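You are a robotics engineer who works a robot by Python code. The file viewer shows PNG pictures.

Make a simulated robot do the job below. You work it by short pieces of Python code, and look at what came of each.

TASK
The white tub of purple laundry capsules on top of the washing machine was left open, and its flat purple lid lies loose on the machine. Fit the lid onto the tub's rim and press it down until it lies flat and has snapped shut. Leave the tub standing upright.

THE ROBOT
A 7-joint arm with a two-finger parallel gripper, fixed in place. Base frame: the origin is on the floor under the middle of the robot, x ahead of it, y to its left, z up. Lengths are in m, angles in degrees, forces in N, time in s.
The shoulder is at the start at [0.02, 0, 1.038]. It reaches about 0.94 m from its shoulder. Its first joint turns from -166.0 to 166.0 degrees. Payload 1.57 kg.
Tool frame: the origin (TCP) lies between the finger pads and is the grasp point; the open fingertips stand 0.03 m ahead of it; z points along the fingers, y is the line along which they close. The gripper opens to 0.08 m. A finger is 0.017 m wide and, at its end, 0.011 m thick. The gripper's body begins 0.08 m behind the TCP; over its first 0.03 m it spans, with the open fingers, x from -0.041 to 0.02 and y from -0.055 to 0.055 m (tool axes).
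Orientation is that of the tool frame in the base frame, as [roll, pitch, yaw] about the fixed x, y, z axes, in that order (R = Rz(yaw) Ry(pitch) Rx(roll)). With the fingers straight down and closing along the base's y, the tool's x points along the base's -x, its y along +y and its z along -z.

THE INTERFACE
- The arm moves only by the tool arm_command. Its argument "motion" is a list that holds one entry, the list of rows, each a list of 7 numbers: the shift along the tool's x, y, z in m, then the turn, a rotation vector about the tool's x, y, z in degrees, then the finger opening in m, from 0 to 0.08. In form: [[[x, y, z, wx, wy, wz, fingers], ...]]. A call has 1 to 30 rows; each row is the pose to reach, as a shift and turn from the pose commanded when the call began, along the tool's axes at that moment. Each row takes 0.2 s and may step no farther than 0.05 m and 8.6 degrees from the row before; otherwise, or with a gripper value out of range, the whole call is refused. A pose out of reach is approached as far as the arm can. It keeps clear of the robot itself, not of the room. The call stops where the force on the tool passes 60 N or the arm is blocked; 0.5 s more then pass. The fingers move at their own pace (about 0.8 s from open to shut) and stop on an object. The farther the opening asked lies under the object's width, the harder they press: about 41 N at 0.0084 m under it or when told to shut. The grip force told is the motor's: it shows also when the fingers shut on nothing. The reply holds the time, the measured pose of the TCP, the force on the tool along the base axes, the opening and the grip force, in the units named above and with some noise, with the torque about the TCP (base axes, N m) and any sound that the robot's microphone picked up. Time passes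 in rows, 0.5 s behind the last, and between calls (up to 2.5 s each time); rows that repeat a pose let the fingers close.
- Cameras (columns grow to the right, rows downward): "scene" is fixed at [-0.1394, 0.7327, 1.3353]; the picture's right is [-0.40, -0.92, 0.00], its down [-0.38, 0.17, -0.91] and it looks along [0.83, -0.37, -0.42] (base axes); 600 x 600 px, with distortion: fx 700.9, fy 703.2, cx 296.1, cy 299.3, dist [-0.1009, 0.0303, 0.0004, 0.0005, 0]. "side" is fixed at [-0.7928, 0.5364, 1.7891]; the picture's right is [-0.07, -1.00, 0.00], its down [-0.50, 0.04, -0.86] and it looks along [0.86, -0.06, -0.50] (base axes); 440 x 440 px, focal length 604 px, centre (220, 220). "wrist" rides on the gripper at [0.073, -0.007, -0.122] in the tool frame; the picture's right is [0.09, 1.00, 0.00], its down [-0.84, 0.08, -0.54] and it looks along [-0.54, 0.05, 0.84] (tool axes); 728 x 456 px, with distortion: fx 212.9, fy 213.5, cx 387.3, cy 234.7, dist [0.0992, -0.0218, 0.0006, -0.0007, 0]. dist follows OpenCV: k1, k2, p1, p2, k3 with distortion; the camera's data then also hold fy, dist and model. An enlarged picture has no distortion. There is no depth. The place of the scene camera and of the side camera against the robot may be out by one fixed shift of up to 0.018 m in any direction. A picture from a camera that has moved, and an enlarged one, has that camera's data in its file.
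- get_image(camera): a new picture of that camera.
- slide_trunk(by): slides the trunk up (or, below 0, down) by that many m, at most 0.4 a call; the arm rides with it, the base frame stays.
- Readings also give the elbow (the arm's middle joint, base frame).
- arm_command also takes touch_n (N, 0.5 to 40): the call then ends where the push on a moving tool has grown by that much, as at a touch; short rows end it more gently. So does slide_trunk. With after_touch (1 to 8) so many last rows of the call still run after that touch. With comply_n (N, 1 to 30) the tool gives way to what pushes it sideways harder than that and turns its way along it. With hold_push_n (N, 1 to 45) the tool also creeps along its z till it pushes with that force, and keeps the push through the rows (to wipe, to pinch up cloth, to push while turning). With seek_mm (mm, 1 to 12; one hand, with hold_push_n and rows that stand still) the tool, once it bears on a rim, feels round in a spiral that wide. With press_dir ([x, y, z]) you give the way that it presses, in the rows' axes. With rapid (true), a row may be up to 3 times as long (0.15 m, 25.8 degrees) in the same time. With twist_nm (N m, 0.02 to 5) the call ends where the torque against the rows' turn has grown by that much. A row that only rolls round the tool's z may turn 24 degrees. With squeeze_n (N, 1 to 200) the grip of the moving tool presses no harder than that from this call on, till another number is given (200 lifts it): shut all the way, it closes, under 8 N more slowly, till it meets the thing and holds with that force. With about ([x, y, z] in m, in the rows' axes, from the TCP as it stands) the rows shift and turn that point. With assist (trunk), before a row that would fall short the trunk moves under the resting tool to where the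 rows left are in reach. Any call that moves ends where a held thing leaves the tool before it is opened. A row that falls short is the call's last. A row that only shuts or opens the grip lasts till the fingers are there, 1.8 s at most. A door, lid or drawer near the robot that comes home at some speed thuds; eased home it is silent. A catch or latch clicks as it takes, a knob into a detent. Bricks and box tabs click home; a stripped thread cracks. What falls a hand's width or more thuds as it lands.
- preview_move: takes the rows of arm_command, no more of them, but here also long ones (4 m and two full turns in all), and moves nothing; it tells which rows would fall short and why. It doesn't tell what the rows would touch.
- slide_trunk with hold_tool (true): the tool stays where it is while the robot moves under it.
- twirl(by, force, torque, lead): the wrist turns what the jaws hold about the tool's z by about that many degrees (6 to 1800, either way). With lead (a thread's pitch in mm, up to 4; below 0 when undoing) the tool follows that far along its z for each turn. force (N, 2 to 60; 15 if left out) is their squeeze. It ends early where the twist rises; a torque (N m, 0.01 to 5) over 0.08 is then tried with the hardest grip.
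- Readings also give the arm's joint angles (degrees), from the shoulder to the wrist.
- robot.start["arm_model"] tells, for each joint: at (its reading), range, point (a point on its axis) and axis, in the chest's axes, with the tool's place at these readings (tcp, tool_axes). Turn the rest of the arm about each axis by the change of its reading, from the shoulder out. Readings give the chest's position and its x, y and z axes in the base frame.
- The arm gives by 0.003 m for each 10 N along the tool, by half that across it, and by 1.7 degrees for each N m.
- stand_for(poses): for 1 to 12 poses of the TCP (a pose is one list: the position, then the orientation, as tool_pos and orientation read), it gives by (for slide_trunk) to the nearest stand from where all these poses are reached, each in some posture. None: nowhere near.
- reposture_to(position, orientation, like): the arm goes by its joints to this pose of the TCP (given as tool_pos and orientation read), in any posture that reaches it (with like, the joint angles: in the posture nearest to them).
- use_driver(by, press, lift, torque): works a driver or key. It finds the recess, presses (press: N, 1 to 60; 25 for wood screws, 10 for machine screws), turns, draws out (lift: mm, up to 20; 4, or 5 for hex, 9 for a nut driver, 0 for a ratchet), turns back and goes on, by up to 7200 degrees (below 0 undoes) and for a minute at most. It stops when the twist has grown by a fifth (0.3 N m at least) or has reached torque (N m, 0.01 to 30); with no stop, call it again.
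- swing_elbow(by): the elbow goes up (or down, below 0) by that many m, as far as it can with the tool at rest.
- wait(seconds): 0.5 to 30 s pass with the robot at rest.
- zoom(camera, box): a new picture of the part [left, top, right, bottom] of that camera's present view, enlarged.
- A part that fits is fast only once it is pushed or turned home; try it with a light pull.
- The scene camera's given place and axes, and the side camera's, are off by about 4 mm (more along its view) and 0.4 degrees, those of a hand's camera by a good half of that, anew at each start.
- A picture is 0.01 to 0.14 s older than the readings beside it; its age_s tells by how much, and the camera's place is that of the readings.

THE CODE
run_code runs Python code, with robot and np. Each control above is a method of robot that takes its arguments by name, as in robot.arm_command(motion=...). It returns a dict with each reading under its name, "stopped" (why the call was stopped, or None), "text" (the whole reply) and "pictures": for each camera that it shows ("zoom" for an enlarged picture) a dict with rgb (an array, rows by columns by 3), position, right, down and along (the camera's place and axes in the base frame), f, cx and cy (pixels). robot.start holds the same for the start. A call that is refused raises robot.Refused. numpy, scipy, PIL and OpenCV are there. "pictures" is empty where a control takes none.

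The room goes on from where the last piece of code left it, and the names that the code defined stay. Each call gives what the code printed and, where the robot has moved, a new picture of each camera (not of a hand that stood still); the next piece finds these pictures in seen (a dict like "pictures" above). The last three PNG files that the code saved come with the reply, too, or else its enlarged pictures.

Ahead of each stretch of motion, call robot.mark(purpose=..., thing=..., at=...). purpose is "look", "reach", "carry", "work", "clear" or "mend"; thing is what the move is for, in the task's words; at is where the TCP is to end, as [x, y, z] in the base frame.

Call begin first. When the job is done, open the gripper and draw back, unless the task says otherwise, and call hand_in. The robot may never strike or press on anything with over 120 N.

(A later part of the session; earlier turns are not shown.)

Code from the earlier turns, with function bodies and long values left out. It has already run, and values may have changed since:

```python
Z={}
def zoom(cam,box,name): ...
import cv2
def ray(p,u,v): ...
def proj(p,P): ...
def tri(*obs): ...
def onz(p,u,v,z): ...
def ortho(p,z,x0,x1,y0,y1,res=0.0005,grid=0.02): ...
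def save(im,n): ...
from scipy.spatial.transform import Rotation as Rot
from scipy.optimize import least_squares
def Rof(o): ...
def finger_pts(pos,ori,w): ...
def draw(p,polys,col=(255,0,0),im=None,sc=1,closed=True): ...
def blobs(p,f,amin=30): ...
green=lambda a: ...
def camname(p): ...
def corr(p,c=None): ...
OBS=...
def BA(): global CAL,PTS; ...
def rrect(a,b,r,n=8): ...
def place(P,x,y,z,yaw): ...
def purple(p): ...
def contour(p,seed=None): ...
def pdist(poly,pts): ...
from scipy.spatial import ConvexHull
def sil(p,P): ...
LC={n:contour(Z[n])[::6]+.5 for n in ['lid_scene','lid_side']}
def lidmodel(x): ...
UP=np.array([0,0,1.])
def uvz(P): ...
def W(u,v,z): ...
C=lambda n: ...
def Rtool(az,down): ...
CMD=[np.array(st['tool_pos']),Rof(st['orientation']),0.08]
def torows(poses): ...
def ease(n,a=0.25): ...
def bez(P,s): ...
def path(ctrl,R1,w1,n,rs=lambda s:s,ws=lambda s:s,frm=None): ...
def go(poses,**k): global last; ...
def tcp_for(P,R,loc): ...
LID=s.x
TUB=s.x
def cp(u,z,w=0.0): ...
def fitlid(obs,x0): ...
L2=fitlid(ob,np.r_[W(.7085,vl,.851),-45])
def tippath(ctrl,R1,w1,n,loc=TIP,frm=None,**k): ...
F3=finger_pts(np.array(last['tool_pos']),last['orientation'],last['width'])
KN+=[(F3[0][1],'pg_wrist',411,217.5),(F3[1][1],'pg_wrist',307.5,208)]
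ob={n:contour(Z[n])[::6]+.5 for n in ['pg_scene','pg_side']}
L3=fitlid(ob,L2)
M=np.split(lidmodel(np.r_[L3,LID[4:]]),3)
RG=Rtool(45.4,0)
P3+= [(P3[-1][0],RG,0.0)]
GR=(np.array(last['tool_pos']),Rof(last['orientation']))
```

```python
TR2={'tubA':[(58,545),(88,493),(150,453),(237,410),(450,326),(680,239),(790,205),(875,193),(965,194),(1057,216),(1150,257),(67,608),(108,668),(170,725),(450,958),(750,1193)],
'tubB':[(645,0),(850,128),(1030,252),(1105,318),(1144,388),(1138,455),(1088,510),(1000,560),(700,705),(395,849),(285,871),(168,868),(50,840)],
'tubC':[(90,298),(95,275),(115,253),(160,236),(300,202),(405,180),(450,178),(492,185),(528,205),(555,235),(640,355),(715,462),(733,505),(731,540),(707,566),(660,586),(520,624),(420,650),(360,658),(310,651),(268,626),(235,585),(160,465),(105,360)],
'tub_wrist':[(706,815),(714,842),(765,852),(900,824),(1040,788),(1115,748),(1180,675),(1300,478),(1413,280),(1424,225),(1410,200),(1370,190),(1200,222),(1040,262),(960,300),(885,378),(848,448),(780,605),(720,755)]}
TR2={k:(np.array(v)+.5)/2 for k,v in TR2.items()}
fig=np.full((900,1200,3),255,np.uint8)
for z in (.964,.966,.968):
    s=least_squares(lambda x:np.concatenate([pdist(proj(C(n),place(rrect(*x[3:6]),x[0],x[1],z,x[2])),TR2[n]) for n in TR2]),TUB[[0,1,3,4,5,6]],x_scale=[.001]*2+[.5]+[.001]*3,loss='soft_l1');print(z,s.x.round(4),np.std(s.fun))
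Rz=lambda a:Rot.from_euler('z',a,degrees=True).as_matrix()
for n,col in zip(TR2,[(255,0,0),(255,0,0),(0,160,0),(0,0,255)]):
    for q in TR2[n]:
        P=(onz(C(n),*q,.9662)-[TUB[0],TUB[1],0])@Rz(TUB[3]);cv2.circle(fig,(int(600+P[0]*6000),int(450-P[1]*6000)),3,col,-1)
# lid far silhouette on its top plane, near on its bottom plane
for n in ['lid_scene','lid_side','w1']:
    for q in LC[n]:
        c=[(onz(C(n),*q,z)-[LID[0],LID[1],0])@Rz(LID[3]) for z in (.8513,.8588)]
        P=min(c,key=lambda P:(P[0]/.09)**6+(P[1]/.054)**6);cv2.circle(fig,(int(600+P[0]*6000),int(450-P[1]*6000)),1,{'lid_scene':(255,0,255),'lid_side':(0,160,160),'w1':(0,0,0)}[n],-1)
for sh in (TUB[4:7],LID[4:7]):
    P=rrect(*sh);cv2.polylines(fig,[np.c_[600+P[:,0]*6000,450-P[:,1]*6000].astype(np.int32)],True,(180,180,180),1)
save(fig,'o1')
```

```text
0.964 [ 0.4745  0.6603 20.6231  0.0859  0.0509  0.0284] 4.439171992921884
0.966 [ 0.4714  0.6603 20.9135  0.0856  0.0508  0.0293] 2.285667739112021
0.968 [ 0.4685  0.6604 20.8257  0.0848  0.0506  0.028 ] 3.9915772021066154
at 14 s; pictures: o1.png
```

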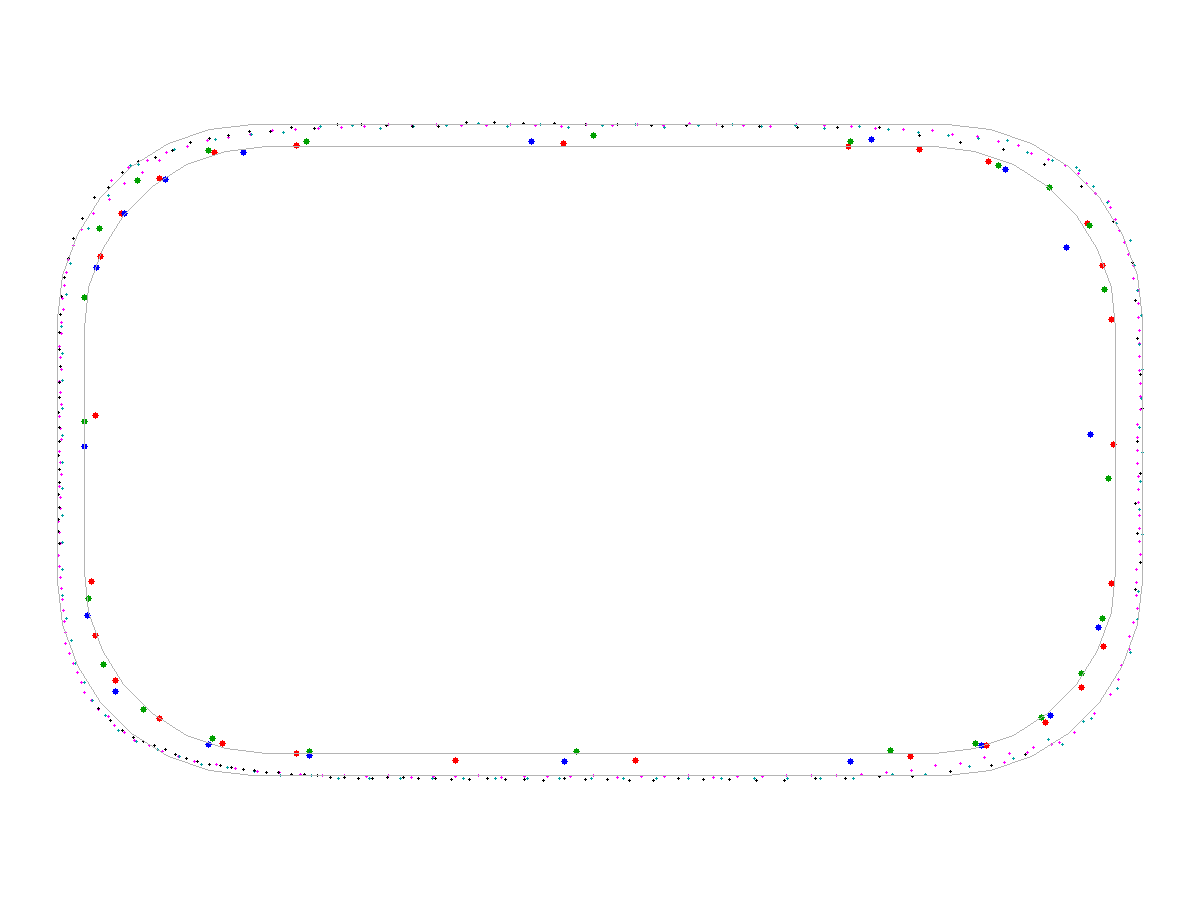

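```python
def sup(a,b,n,N=96):
    t=np.linspace(0,2*np.pi,N,endpoint=False)+1e-3;c,s=np.cos(t),np.sin(t)
    r=(np.abs(c)**n+np.abs(s)**n)**(-1/n)
    return np.c_[a*r*c,b*r*s,0*t]
def lid0(a,b,n,h): return np.vstack([sup(a,b,n),sup(a,b,n)+[0,0,h-.001],sup(a-.001,b-.001,n)+[0,0,h]])
s=least_squares(lambda x:np.concatenate([pdist(sil(C(n),place(lid0(*x[4:]),*x[:4])),LC[n]) for n in LC]),np.r_[LID[:6],6,.008],x_scale=[.001]*3+[.5]+[.001]*2+[.1,.001],loss='soft_l1')
print(s.x.round(4),np.std(s.fun));LS=s.x[4:];LM=lid0(*LS)
s=least_squares(lambda x:np.concatenate([pdist(proj(C(n),place(sup(*x[4:7]),*x[:4])),TR2[n]) for n in TR2]),np.r_[TUB[:6],6],x_scale=[.001]*3+[.5]+[.001]*2+[.1],loss='soft_l1')
TB=s.x;print(TB.round(4),np.std(s.fun));RIM=place(sup(*TB[4:7]),*TB[:4])
def fit6(obs,p0,R0,fs=1.5):
    f=lambda x:np.concatenate([pdist(sil(C(n),LM@(Rot.from_rotvec(x[3:]).as_matrix()@R0).T+p0+x[:3]),obs[n]) for n in obs])
    s=least_squares(f,np.zeros(6),x_scale=[.001]*3+[.01]*3,loss='soft_l1',f_scale=3)
    s=least_squares(f,s.x,x_scale=[.001]*3+[.01]*3,loss='cauchy',f_scale=fs)
    p,R=p0+s.x[:3],Rot.from_rotvec(s.x[3:]).as_matrix()@R0
    print('lid',p.round(4),Rot.from_matrix(R).as_euler('xyz',degrees=True).round(2),'res',np.median(np.abs(s.fun)).round(2));return p,R
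def hullpts(n,step=5):
    c=contour(Z[n]);h=c[ConvexHull(c).vertices];Hh,Ww=Z[n]['rgb'].shape[:2]
    c=c[(np.abs(pdist(h,c))<2)&(c[:,0]>2)&(c[:,1]>2)&(c[:,0]<Ww-3)&(c[:,1]<Hh-3)]
    return c[::step]+.5
lp,lR=fit6({n:hullpts(n) for n in ['g_scene','g_wrist','pg_side']},L3[:3],Rz(L3[3]))
IH=(GR[1].T@(lp-GR[0]),GR[1].T@lR);print(IH[0].round(4),IH[1].round(3))
def tool_for(p,R): Rt=R@IH[1].T;return p-Rt@IH[0],Rt
TY=TB[3];TX=Rz(TY)[:,0];TN=Rz(TY)[:,1];TC=TB[:3].copy()
def lidR(t): return Rz(TY)@Rot.from_euler('x',-t,degrees=True).as_matrix()
hp,hR=tool_for(TC+.022*UP,lidR(8));print(hp,Rot.from_matrix(hR).as_euler('xyz',degrees=True))
CMD[:2]=GR
P4=path([GR[0]+[0,0,.16],np.r_[GR[0][:2]*.8+hp[:2]*.2,1.06],hp+[0.005,-.02,.05],hp],hR,0.0,25,rs=lambda s:(s-.15)/.75)
for p,R,w in P4:
    Lp=LM@(R@IH[1]).T+p+R@IH[0];print(p.round(3),Lp[:,2].min().round(3),np.linalg.norm(Lp[:,None]-RIM,axis=2).min().round(3))
print(robot.preview_move(motion=[torows(P4)])['text'])
```

```text
[ 6.38500e-01  4.22200e-01  8.51400e-01 -4.49416e+01  9.01000e-02
  5.46000e-02  4.87180e+00  8.00000e-03] 0.7126006548239625
[ 0.4714  0.6603  0.9662 20.8801  0.0853  0.0516  4.9359] 1.653972934476272
lid [0.6124 0.392  0.8499] [  0.11  -0.09 -44.61] res 0.5
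[-0.0038 -0.0044  0.0718] [[-1.     0.003  0.002]
 [ 0.002  0.     1.   ]
 [ 0.003  1.    -0.   ]]
[0.49274692 0.59303002 1.00256728] [ 9.80057553e+01 -6.14308428e-02 -1.59324185e+02]
[0.559 0.344 0.857] 0.852 0.188
[0.559 0.344 0.865] 0.86 0.184
[0.559 0.344 0.878] 0.873 0.177
[0.559 0.345 0.895] 0.89 0.168
[0.558 0.347 0.915] 0.91 0.159
[0.557 0.352 0.937] 0.933 0.149
[0.555 0.359 0.959] 0.953 0.134
[0.553 0.368 0.978] 0.971 0.121
[0.55  0.379 0.995] 0.986 0.107
[0.546 0.393 1.008] 0.998 0.094
[0.542 0.409 1.019] 1.007 0.081
[0.537 0.426 1.027] 1.014 0.07
[0.532 0.445 1.033] 1.019 0.061
[0.527 0.465 1.037] 1.021 0.056
[0.521 0.485 1.039] 1.022 0.056
[0.516 0.506 1.038] 1.02 0.055
[0.51  0.526 1.036] 1.017 0.053
[0.505 0.545 1.033] 1.012 0.048
[0.501 0.562 1.027] 1.006 0.041
[0.497 0.575 1.021] 0.999 0.034
[0.495 0.583 1.015] 0.993 0.028
[0.494 0.589 1.01 ] 0.988 0.022
[0.493 0.591 1.006] 0.984 0.018
[0.493 0.593 1.003] 0.981 0.015
[0.493 0.593 1.003] 0.981 0.015
every row is in reach
at 14 s; pictures: scene, wrist, side
```

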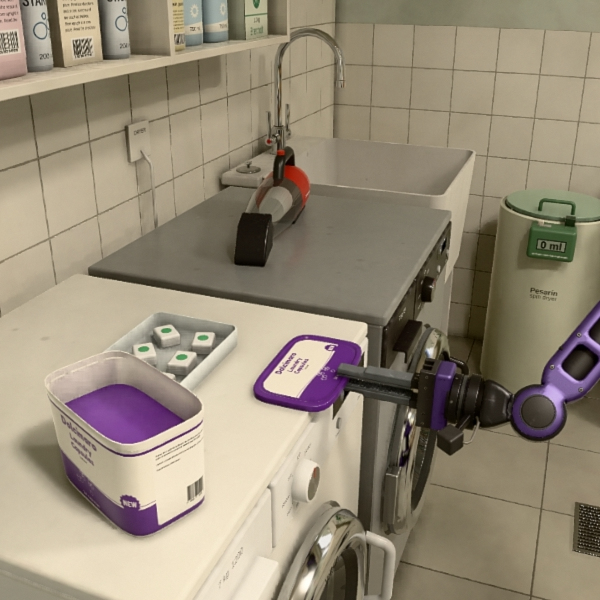

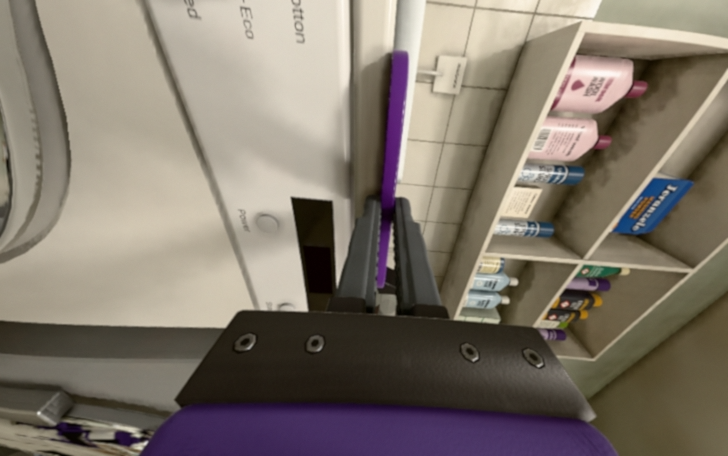

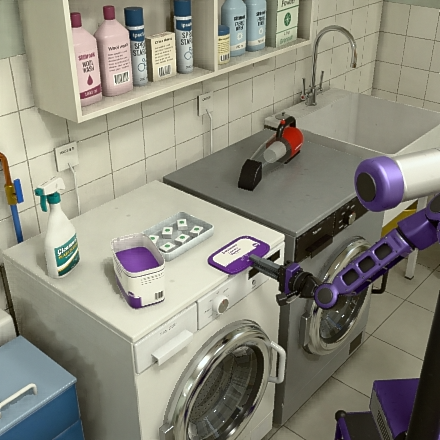

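```python
IH=(np.array([-.002,-.0044,.0712]),IH[1])
hp,hR=tool_for(TC+.024*UP,lidR(8))
P4=path([GR[0]+[0,0,.16],np.r_[GR[0][:2]*.8+hp[:2]*.2,1.06],hp+[0.005,-.02,.05],hp],hR,0.0,23,rs=lambda s:(s-.15)/.75)
robot.mark(purpose='carry',thing='flat purple lid',at=(hp-[0,0,.02]).tolist())
r=go(P4)
Z['w4']=robot.get_image(camera='wrist')['pictures']['wrist']
zoom('scene',[30,310,240,520],'h_scene');zoom('side',[98,210,188,300],'h_side');zoom('wrist',[250,20,500,290],'h_wrist')
```

```text
time: 19.2
tool_pos: [0.4942, 0.5931, 1.0035]
orientation: [97.8, -0.1, -159.3]
force: [-0.1, -0.5, -0.5]
moment: [-0.01, 0.0, 0.02]
width: 0.0086
grasp_force: 27.7
joint angles: [-18.2, 71.8, 43.3, 50.1, -130.9, -57.9, 162.3]
elbow: [0.3465, 0.1313, 1.1254]
joints allow a turn about the tool's z of: [10.0, -340.0]
trunk travel left (down, up): [-0.053, 0.062]
chest position: [0.0002, -0.0007, 1.0379]
chest axes: [[1.0, 0.0, 0.0], [0.0, 1.0, 0.0], [0.0, 0.0, 1.0]]
h_scene (600, 600, 3) {'position': array([-0.1394,  0.7327,  1.3353]), 'right': array([-0.4028, -0.9153,  0.    ]), 'down': array([-0.3822,  0.1682, -0.9087]), 'along': array([ 0.8317, -0.366 , -0.4176]), 'f': 1942.3, 'cx': 755.6, 'cy': -27.1, 'age_s': 0.043}
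h_side (440, 440, 3) {'position': array([-0.7928,  0.5364,  1.7891]), 'right': array([-0.0695, -0.9976,  0.    ]), 'down': array([-0.5018,  0.035 , -0.8643]), 'along': array([ 0.8622, -0.0601, -0.503 ]), 'f': 2955.1, 'cx': 596.4, 'cy': 48.9, 'age_s': 0.043}
h_wrist (453, 728, 3) {'position': array([0.4684, 0.4554, 1.0141]), 'right': array([-0.1313,  0.0951,  0.9867]), 'down': array([ 0.9689, -0.1979,  0.1481]), 'along': array([ 0.2095,  0.9756, -0.0663]), 'f': 378.6, 'cx': 383.9, 'cy': 356.0, 'age_s': 0.027}
at 19 s; pictures: scene, wrist, side, h_scene.png, h_side.png, h_wrist.png
```

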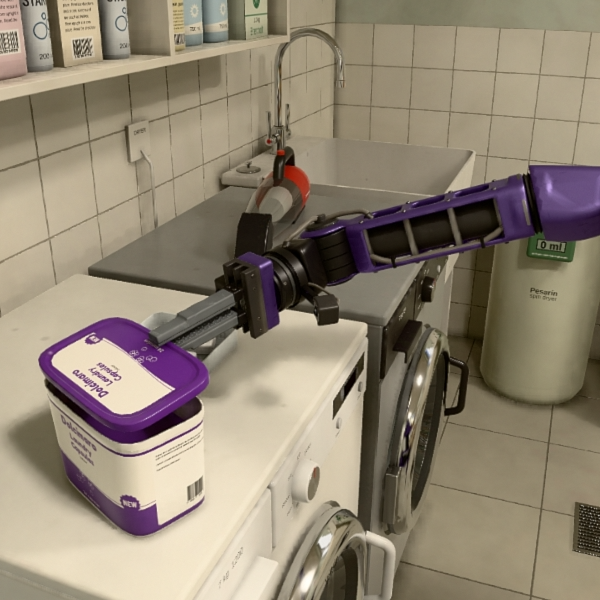

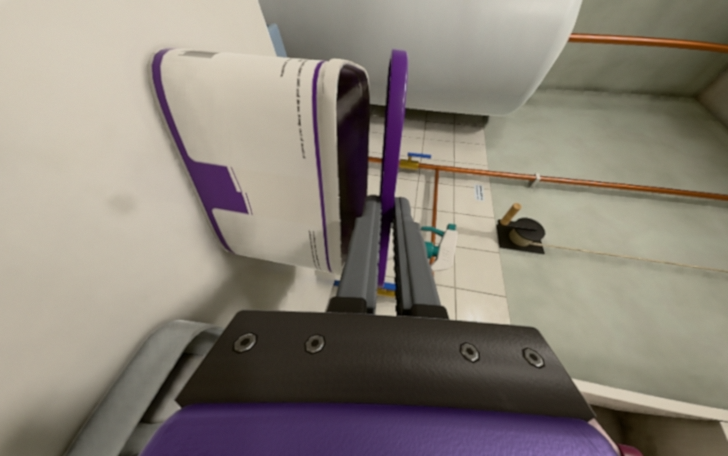

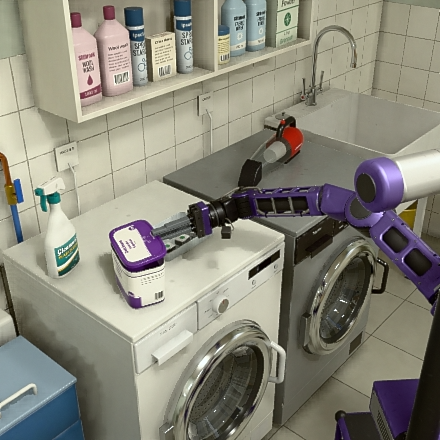

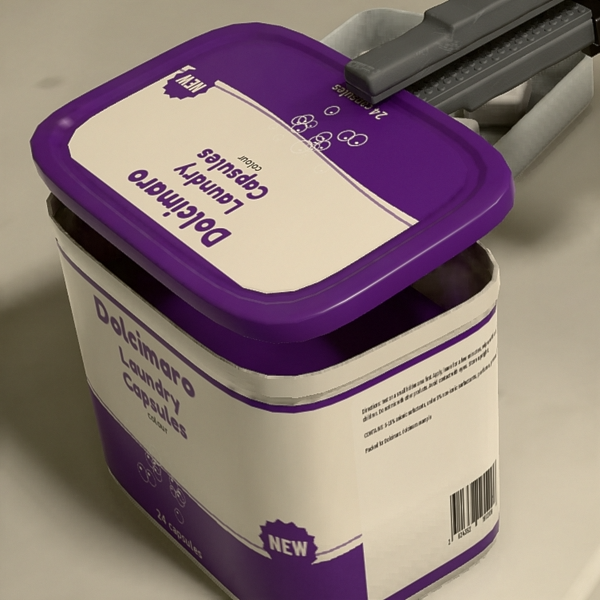

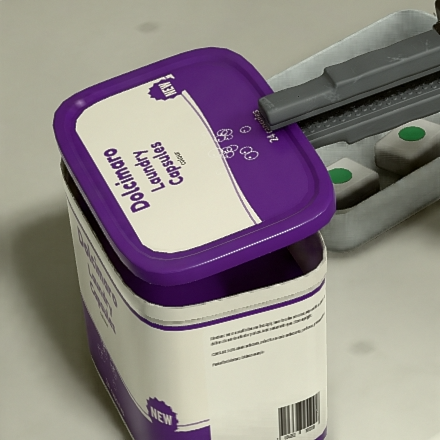

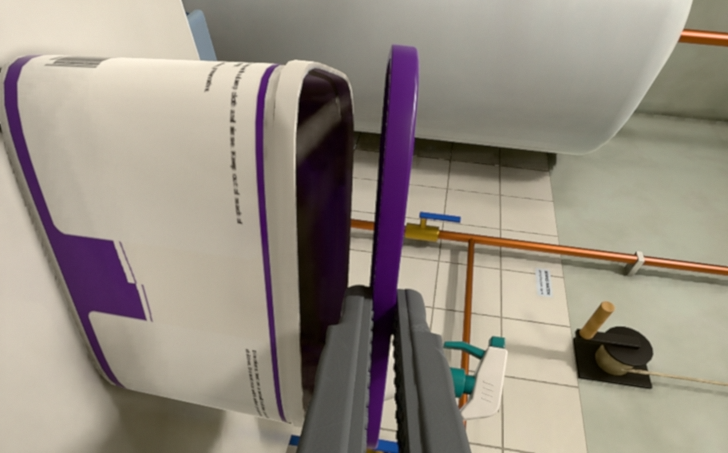

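```python
HV=(np.array(last['tool_pos']),Rof(last['orientation']))
def lid_from(T): return T[0]+T[1]@IH[0],T[1]@IH[1]
def nearpts(n,p,R,tol=8,step=4):
    a=Z[n]['rgb'].astype(int);m=purple(Z[n])
    cs,_=cv2.findContours(m,cv2.RETR_EXTERNAL,cv2.CHAIN_APPROX_NONE)
    c=np.vstack([k[:,0] for k in cs if len(k)>150])
    # keep only edges that have a bright background beside them
    br=cv2.dilate(a[...,1].astype(np.uint8),np.ones((5,5),np.uint8))
    c=c[br[c[:,1],c[:,0]]>95].astype(float)+.5
    d=pdist(sil(C(n),LM@R.T+p),c)
    return c[np.abs(d)<tol][::step]
zoom('wrist',[300,35,430,115],'h_wrist2')
lp,lR=lid_from(HV);print('pred',lp.round(4),Rot.from_matrix(lR).as_euler('xyz',degrees=True).round(2))
ob={n:nearpts(n,lp,lR,tol=10 if n!='h_wrist2' else 20) for n in ['h_scene','h_side','h_wrist','h_wrist2']}
lp,lR=fit6(ob,lp,lR)
print('rel tub',((lp-TC)@Rz(TY)).round(4),'in hand',(HV[1].T@(lp-HV[0])).round(4))
M=np.split(LM@lR.T+lp,3)
Fh=finger_pts(*[last['tool_pos'],last['orientation'],last['width']])
for i,n in enumerate(['h_scene','h_wrist','h_wrist2']):
    im=draw(C(n),[M[0],M[2]]+Fh,sc=2);save(draw(C(n),[RIM],col=(0,255,0),im=im,sc=2),'o%d'%(i+1))
```

```text
h_wrist2 (453, 728, 3) {'position': array([0.4684, 0.4554, 1.0141]), 'right': array([-0.1313,  0.0951,  0.9867]), 'down': array([ 0.9689, -0.1979,  0.1481]), 'along': array([ 0.2095,  0.9756, -0.0663]), 'f': 1235.9, 'cx': 487.1, 'cy': 1103.6, 'age_s': 0.027}
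pred [0.4713 0.6592 0.9895] [-7.79  0.04 20.9 ]
lid [0.471  0.6575 0.99  ] [-8.71  0.05 20.91] res 0.56
rel tub [-0.0014 -0.0025  0.0238] in hand [-0.0011 -0.0041  0.0696]
at 19 s; pictures: o1.png, o2.png, o3.png
```

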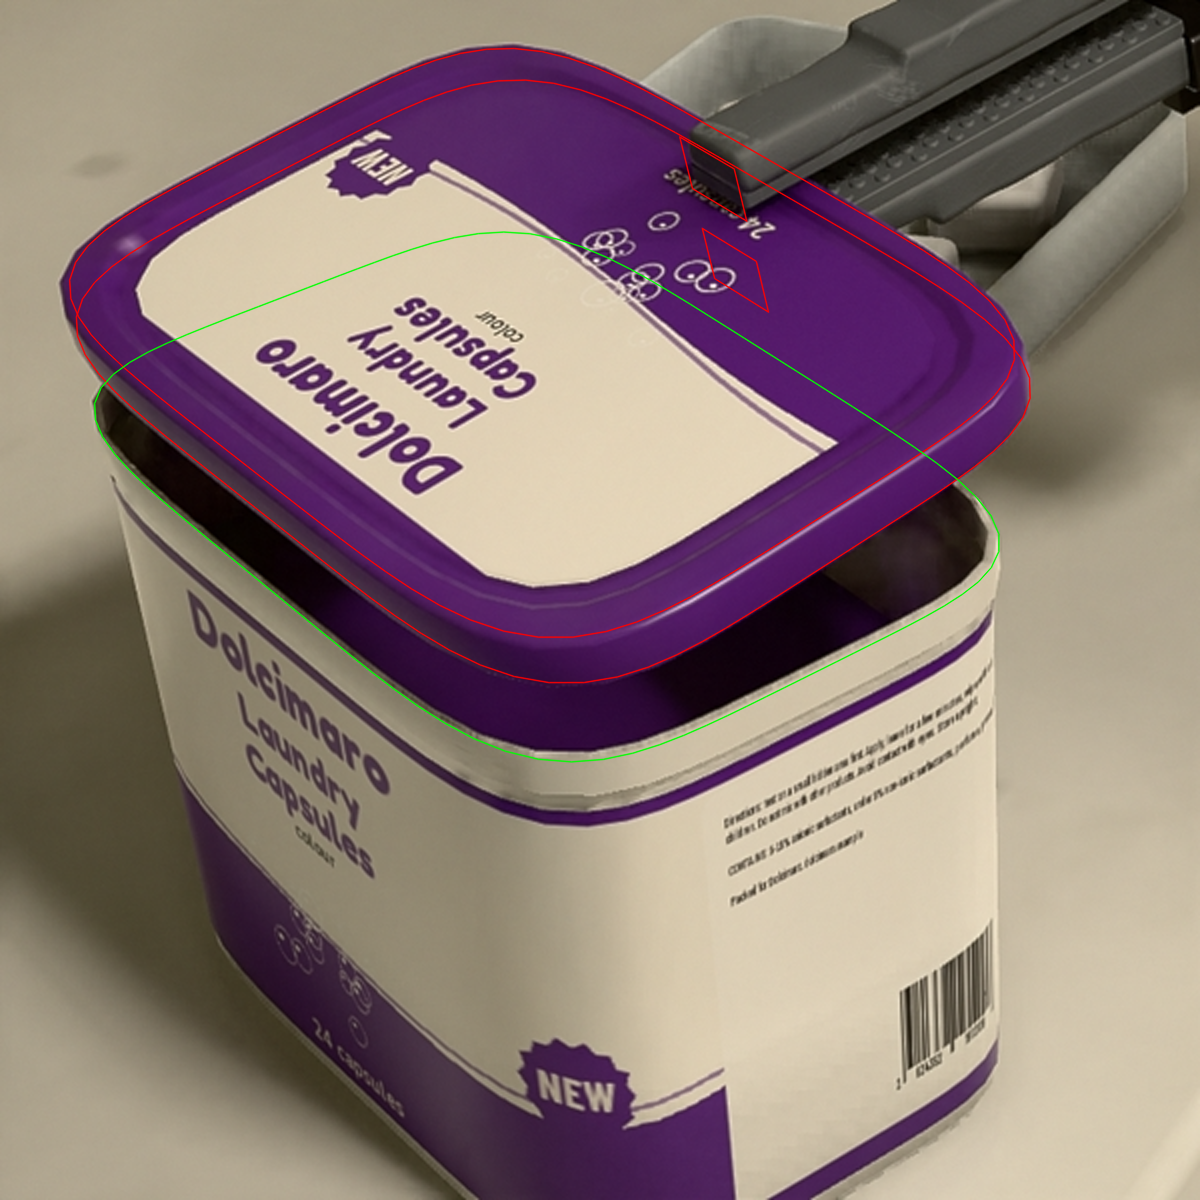

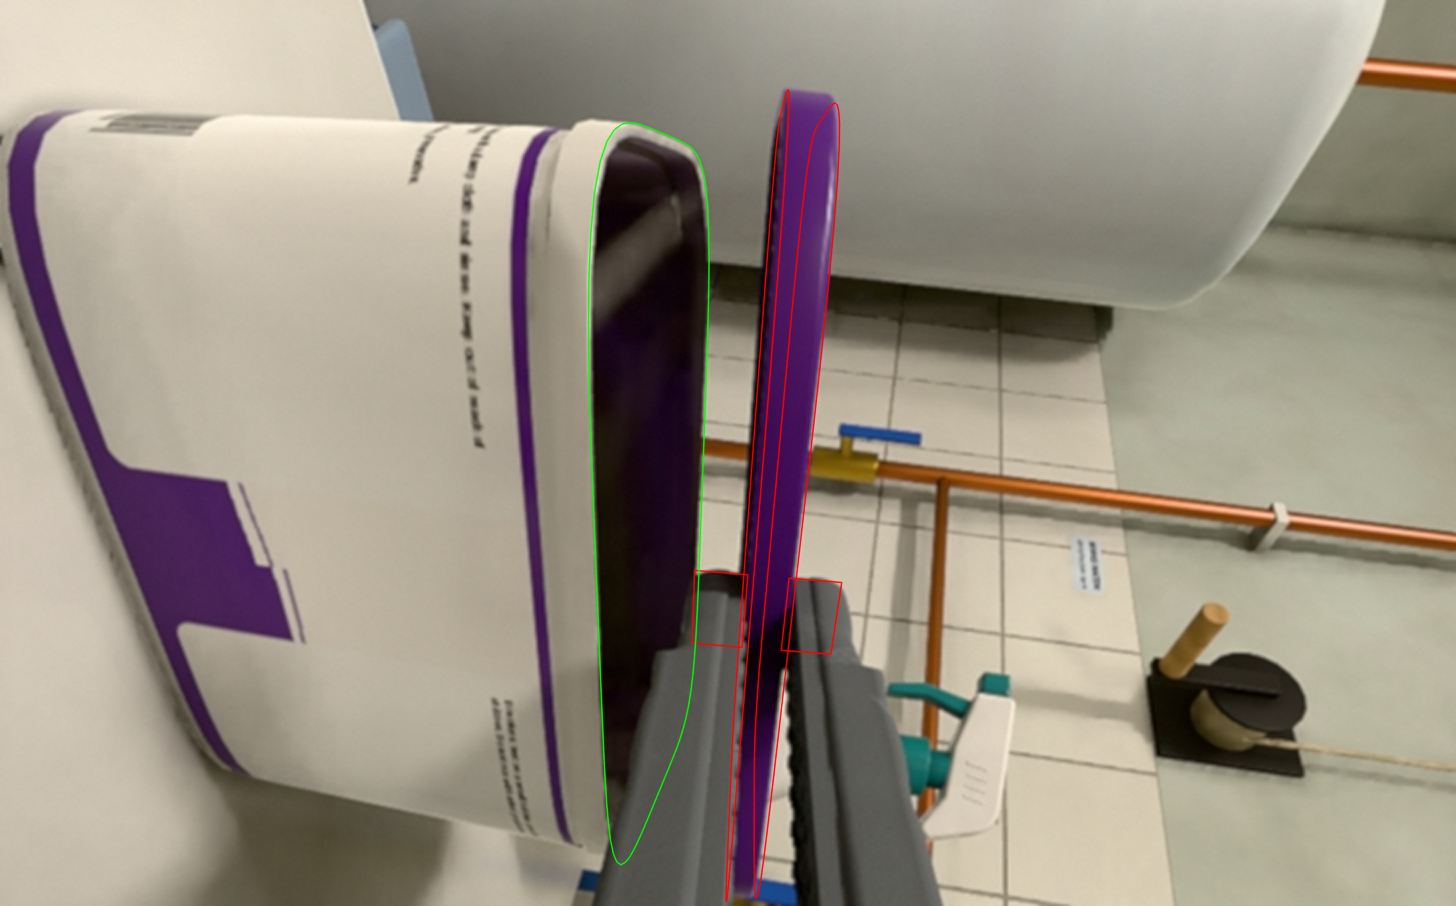

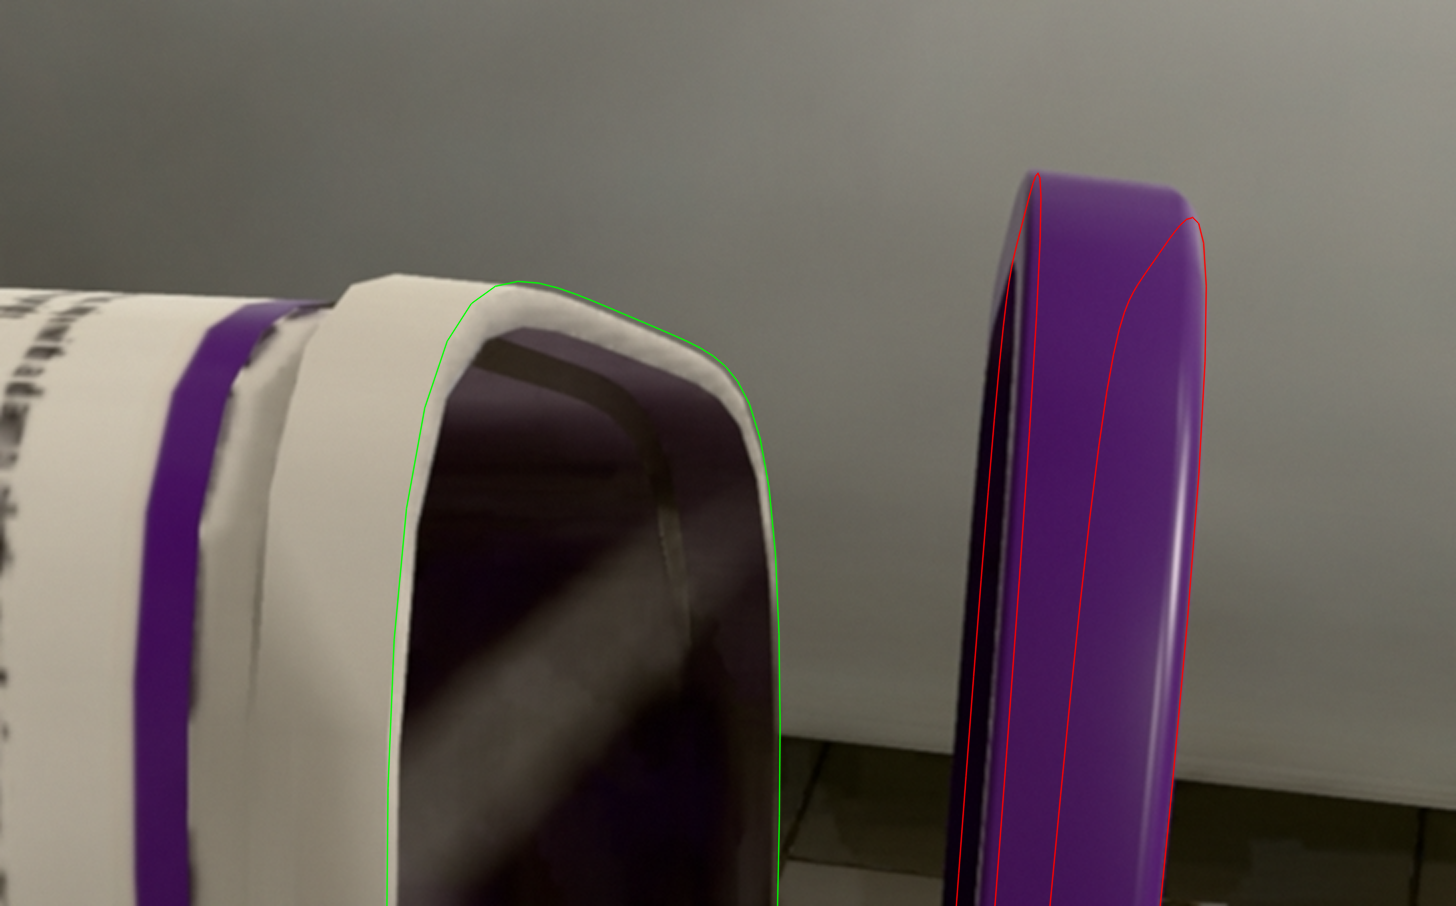

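```python
lRm=Rz(20.9)@Rot.from_euler('x',-8.5,degrees=True).as_matrix()
IH=(HV[1].T@(lp-HV[0]),HV[1].T@lRm)
CMD[:2]=HV
sp,sR=tool_for(TC+.0010*TN+.0002*TX+.0058*UP,lidR(9.6))
print(sp,((sp+sR@[0,-.0153,.03]-TC)@Rz(TY)).round(4),((sp+sR@[0,-.0153,.02]-TC)@Rz(TY)).round(4))
P5=path([sp+.014*UP,sp+.007*UP],sR,0,5)+[(sp+h*UP,sR,0) for h in (.0055,.004,.003,.002,.001,0)]
robot.mark(purpose='carry',thing='flat purple lid',at=sp.tolist())
r=go(P5,touch_n=3)
def look3(tag):
    zoom('scene',[30,320,230,520],tag+'_scene');zoom('side',[98,215,183,300],tag+'_side');zoom('wrist',[250,20,500,290],tag+'_wrist');zoom('wrist',[310,30,450,118],tag+'_wrist2')
import builtins
def zoom(cam,box,name):
    p=robot.zoom(camera=cam,box=box)['pictures']['zoom'];Z[name]=p;return p
look3('s')
for i,n in enumerate(['s_scene','s_wrist','s_wrist2']): save(draw(C(n),[],sc=2),'o%d'%(i+1))
```

```text
[0.49428626 0.59718336 0.98679225] [-0.001  -0.0399  0.0009] [-0.0011 -0.0498  0.0024]
time: 21.7
tool_pos: [0.4953, 0.5969, 0.9882]
orientation: [99.3, -0.1, -159.4]
force: [0.8, 0.1, 0.7]
moment: [-0.01, -0.01, 0.0]
width: 0.0086
grasp_force: 27.7
joint angles: [-19.3, 72.6, 41.8, 49.0, -131.2, -57.8, 162.4]
elbow: [0.3427, 0.1382, 1.1188]
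joints allow a turn about the tool's z of: [10.0, -340.0]
trunk travel left (down, up): [-0.053, 0.062]
chest position: [0.0002, -0.0007, 1.0379]
chest axes: [[1.0, 0.0, 0.0], [0.0, 1.0, -0.0001], [0.0, 0.0001, 1.0]]
at 22 s; pictures: scene, wrist, side, o1.png, o2.png, o3.png
```

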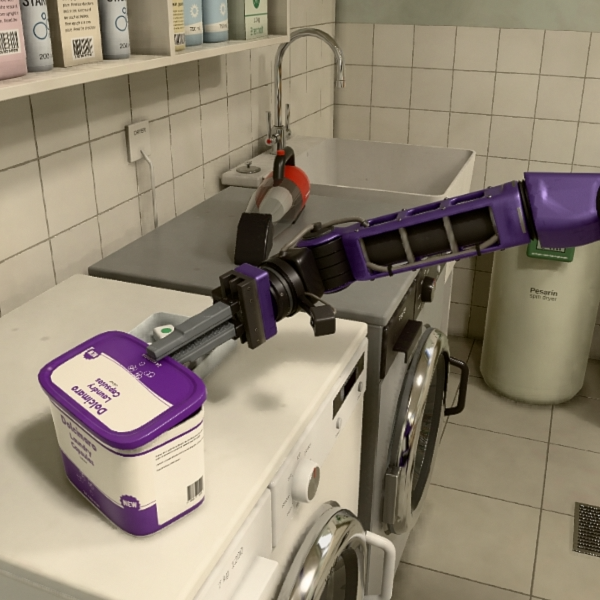

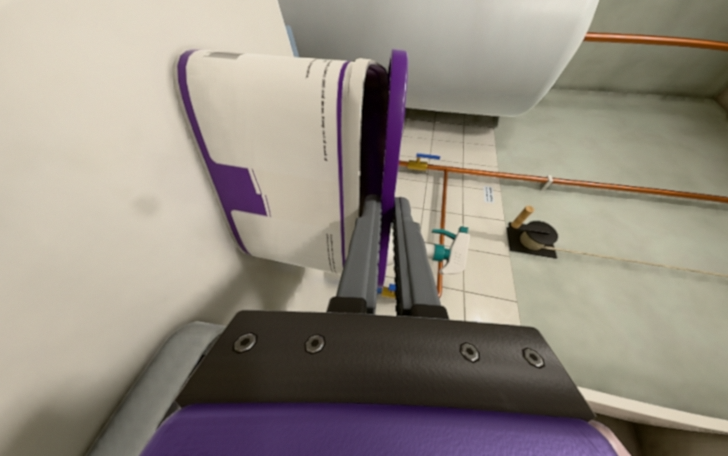

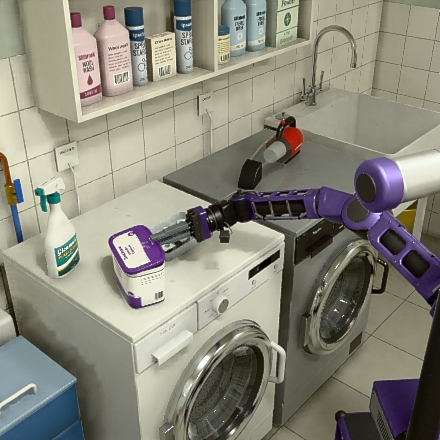

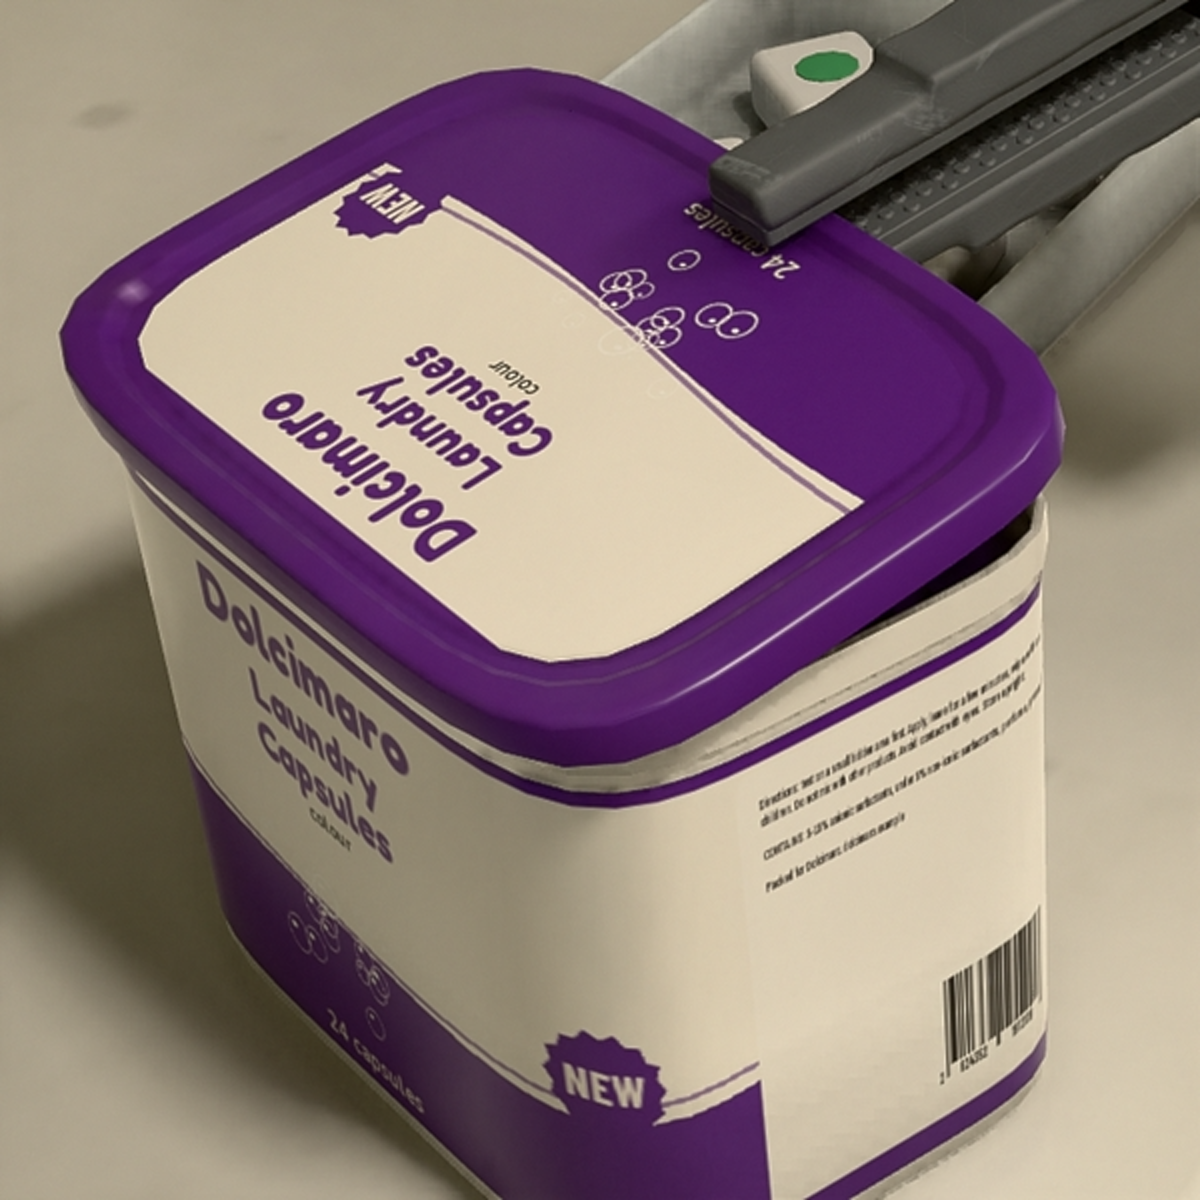

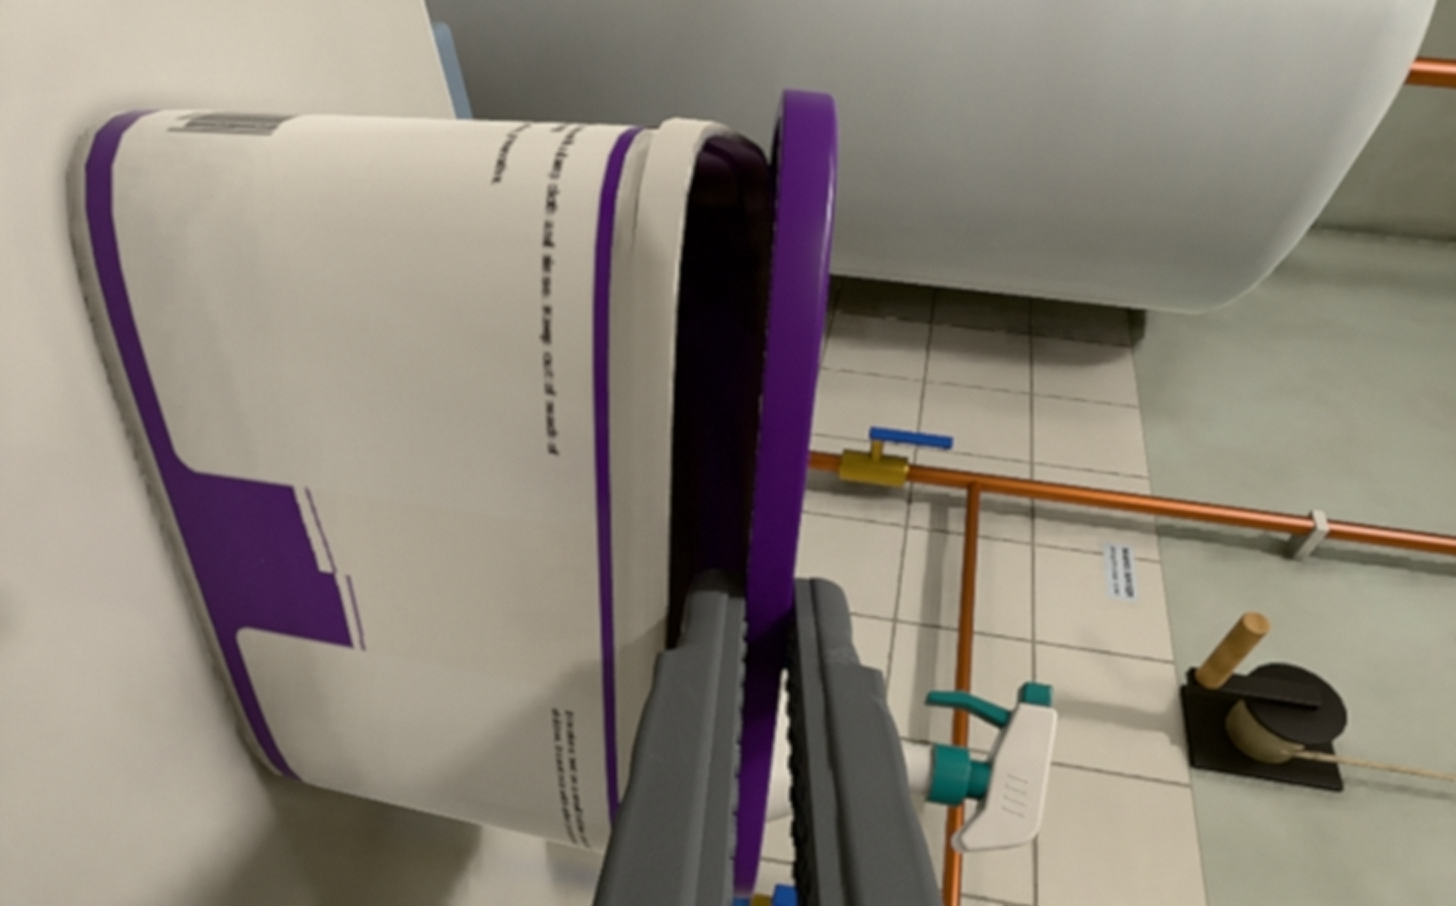

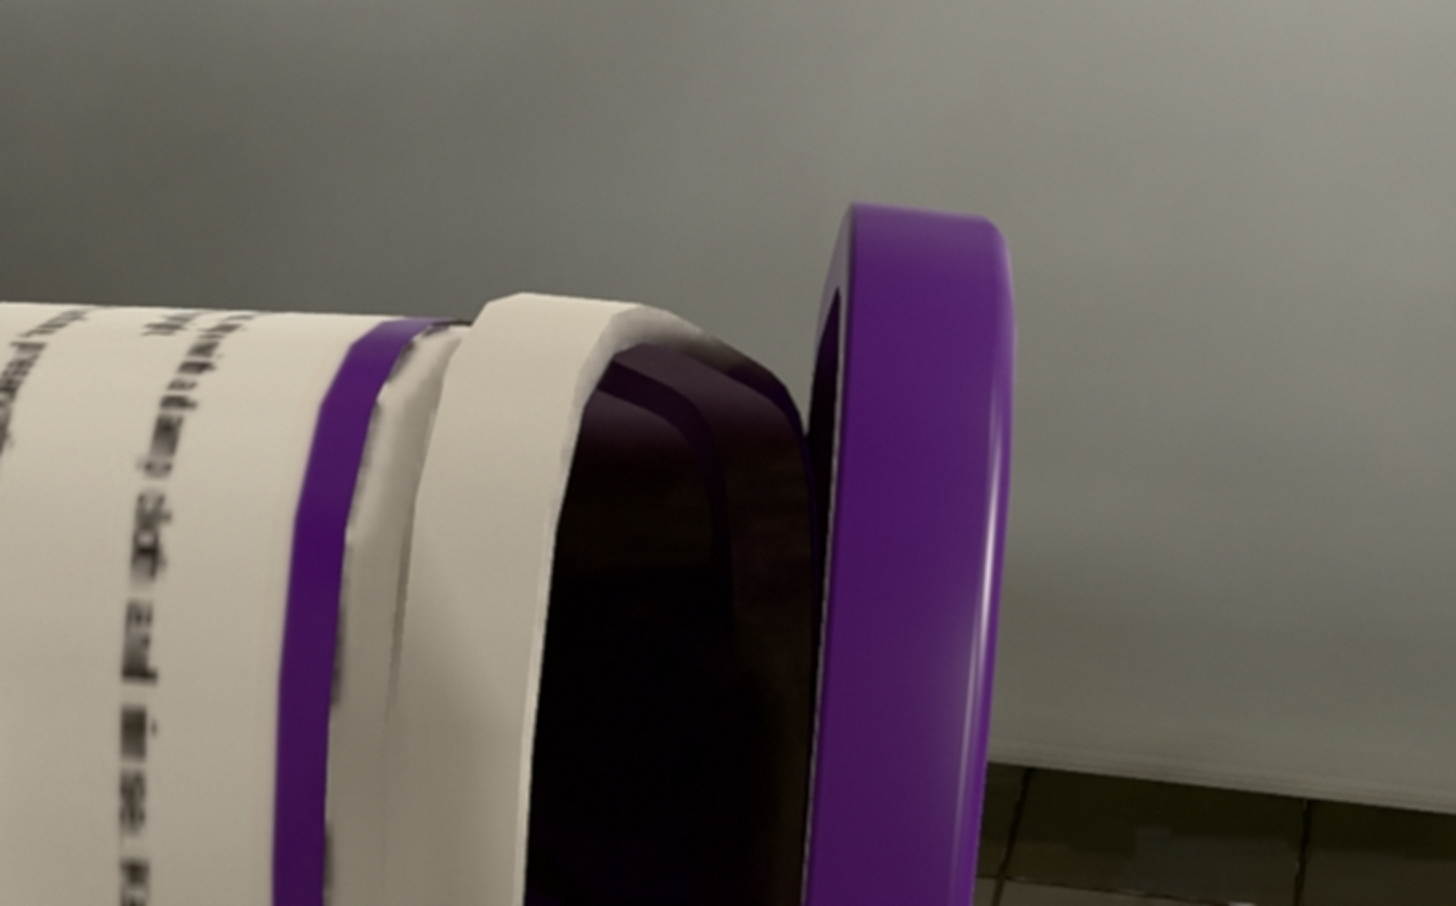

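```python
SV=(np.array(last['tool_pos']),Rof(last['orientation']))
lp,lR=lid_from(SV);print('pred',((lp-TC)@Rz(TY)).round(4),Rot.from_matrix(lR).as_euler('xyz',degrees=True).round(2))
def meas(tag,lp,lR,names=('scene','side','wrist','wrist2'),tol=6):
    for t in (tol,3):
        ob={tag+'_'+n:nearpts(tag+'_'+n,lp,lR,tol=t if n!='wrist2' else 2.5*t) for n in names}
        ob={k:v for k,v in ob.items() if len(v)}
        lp,lR=fit6(ob,lp,lR)
    print('rel tub',((lp-TC)@Rz(TY)).round(4),'far/near edge',[((lp+lR@[0,s*LS[1],0]-TC)@Rz(TY)).round(4) for s in (1,-1)])
    M=np.split(LM@lR.T+lp,3)
    for i,n in enumerate([k for k in ob if 'side' not in k][:3]):
        im=draw(C(n),[M[0],M[2]],sc=2);save(draw(C(n),[RIM],col=(0,255,0),im=im,sc=2),'o%d'%(i+1))
    return lp,lR
lp,lR=meas('s',lp,lR)
```

```text
pred [0.0011 0.0003 0.0067] [-1.00e+01  1.00e-02  2.08e+01]
lid [0.4714 0.6605 0.9725] [-9.35 -0.47 20.76] res 0.92
lid [0.4714 0.6605 0.9725] [-9.44 -0.52 20.78] res 0.81
rel tub [0.0001 0.0002 0.0064] far/near edge [array([ 0.0003,  0.054 , -0.0026]), array([-0.0001, -0.0536,  0.0153])]
at 22 s; pictures: o1.png, o2.png, o3.png
```

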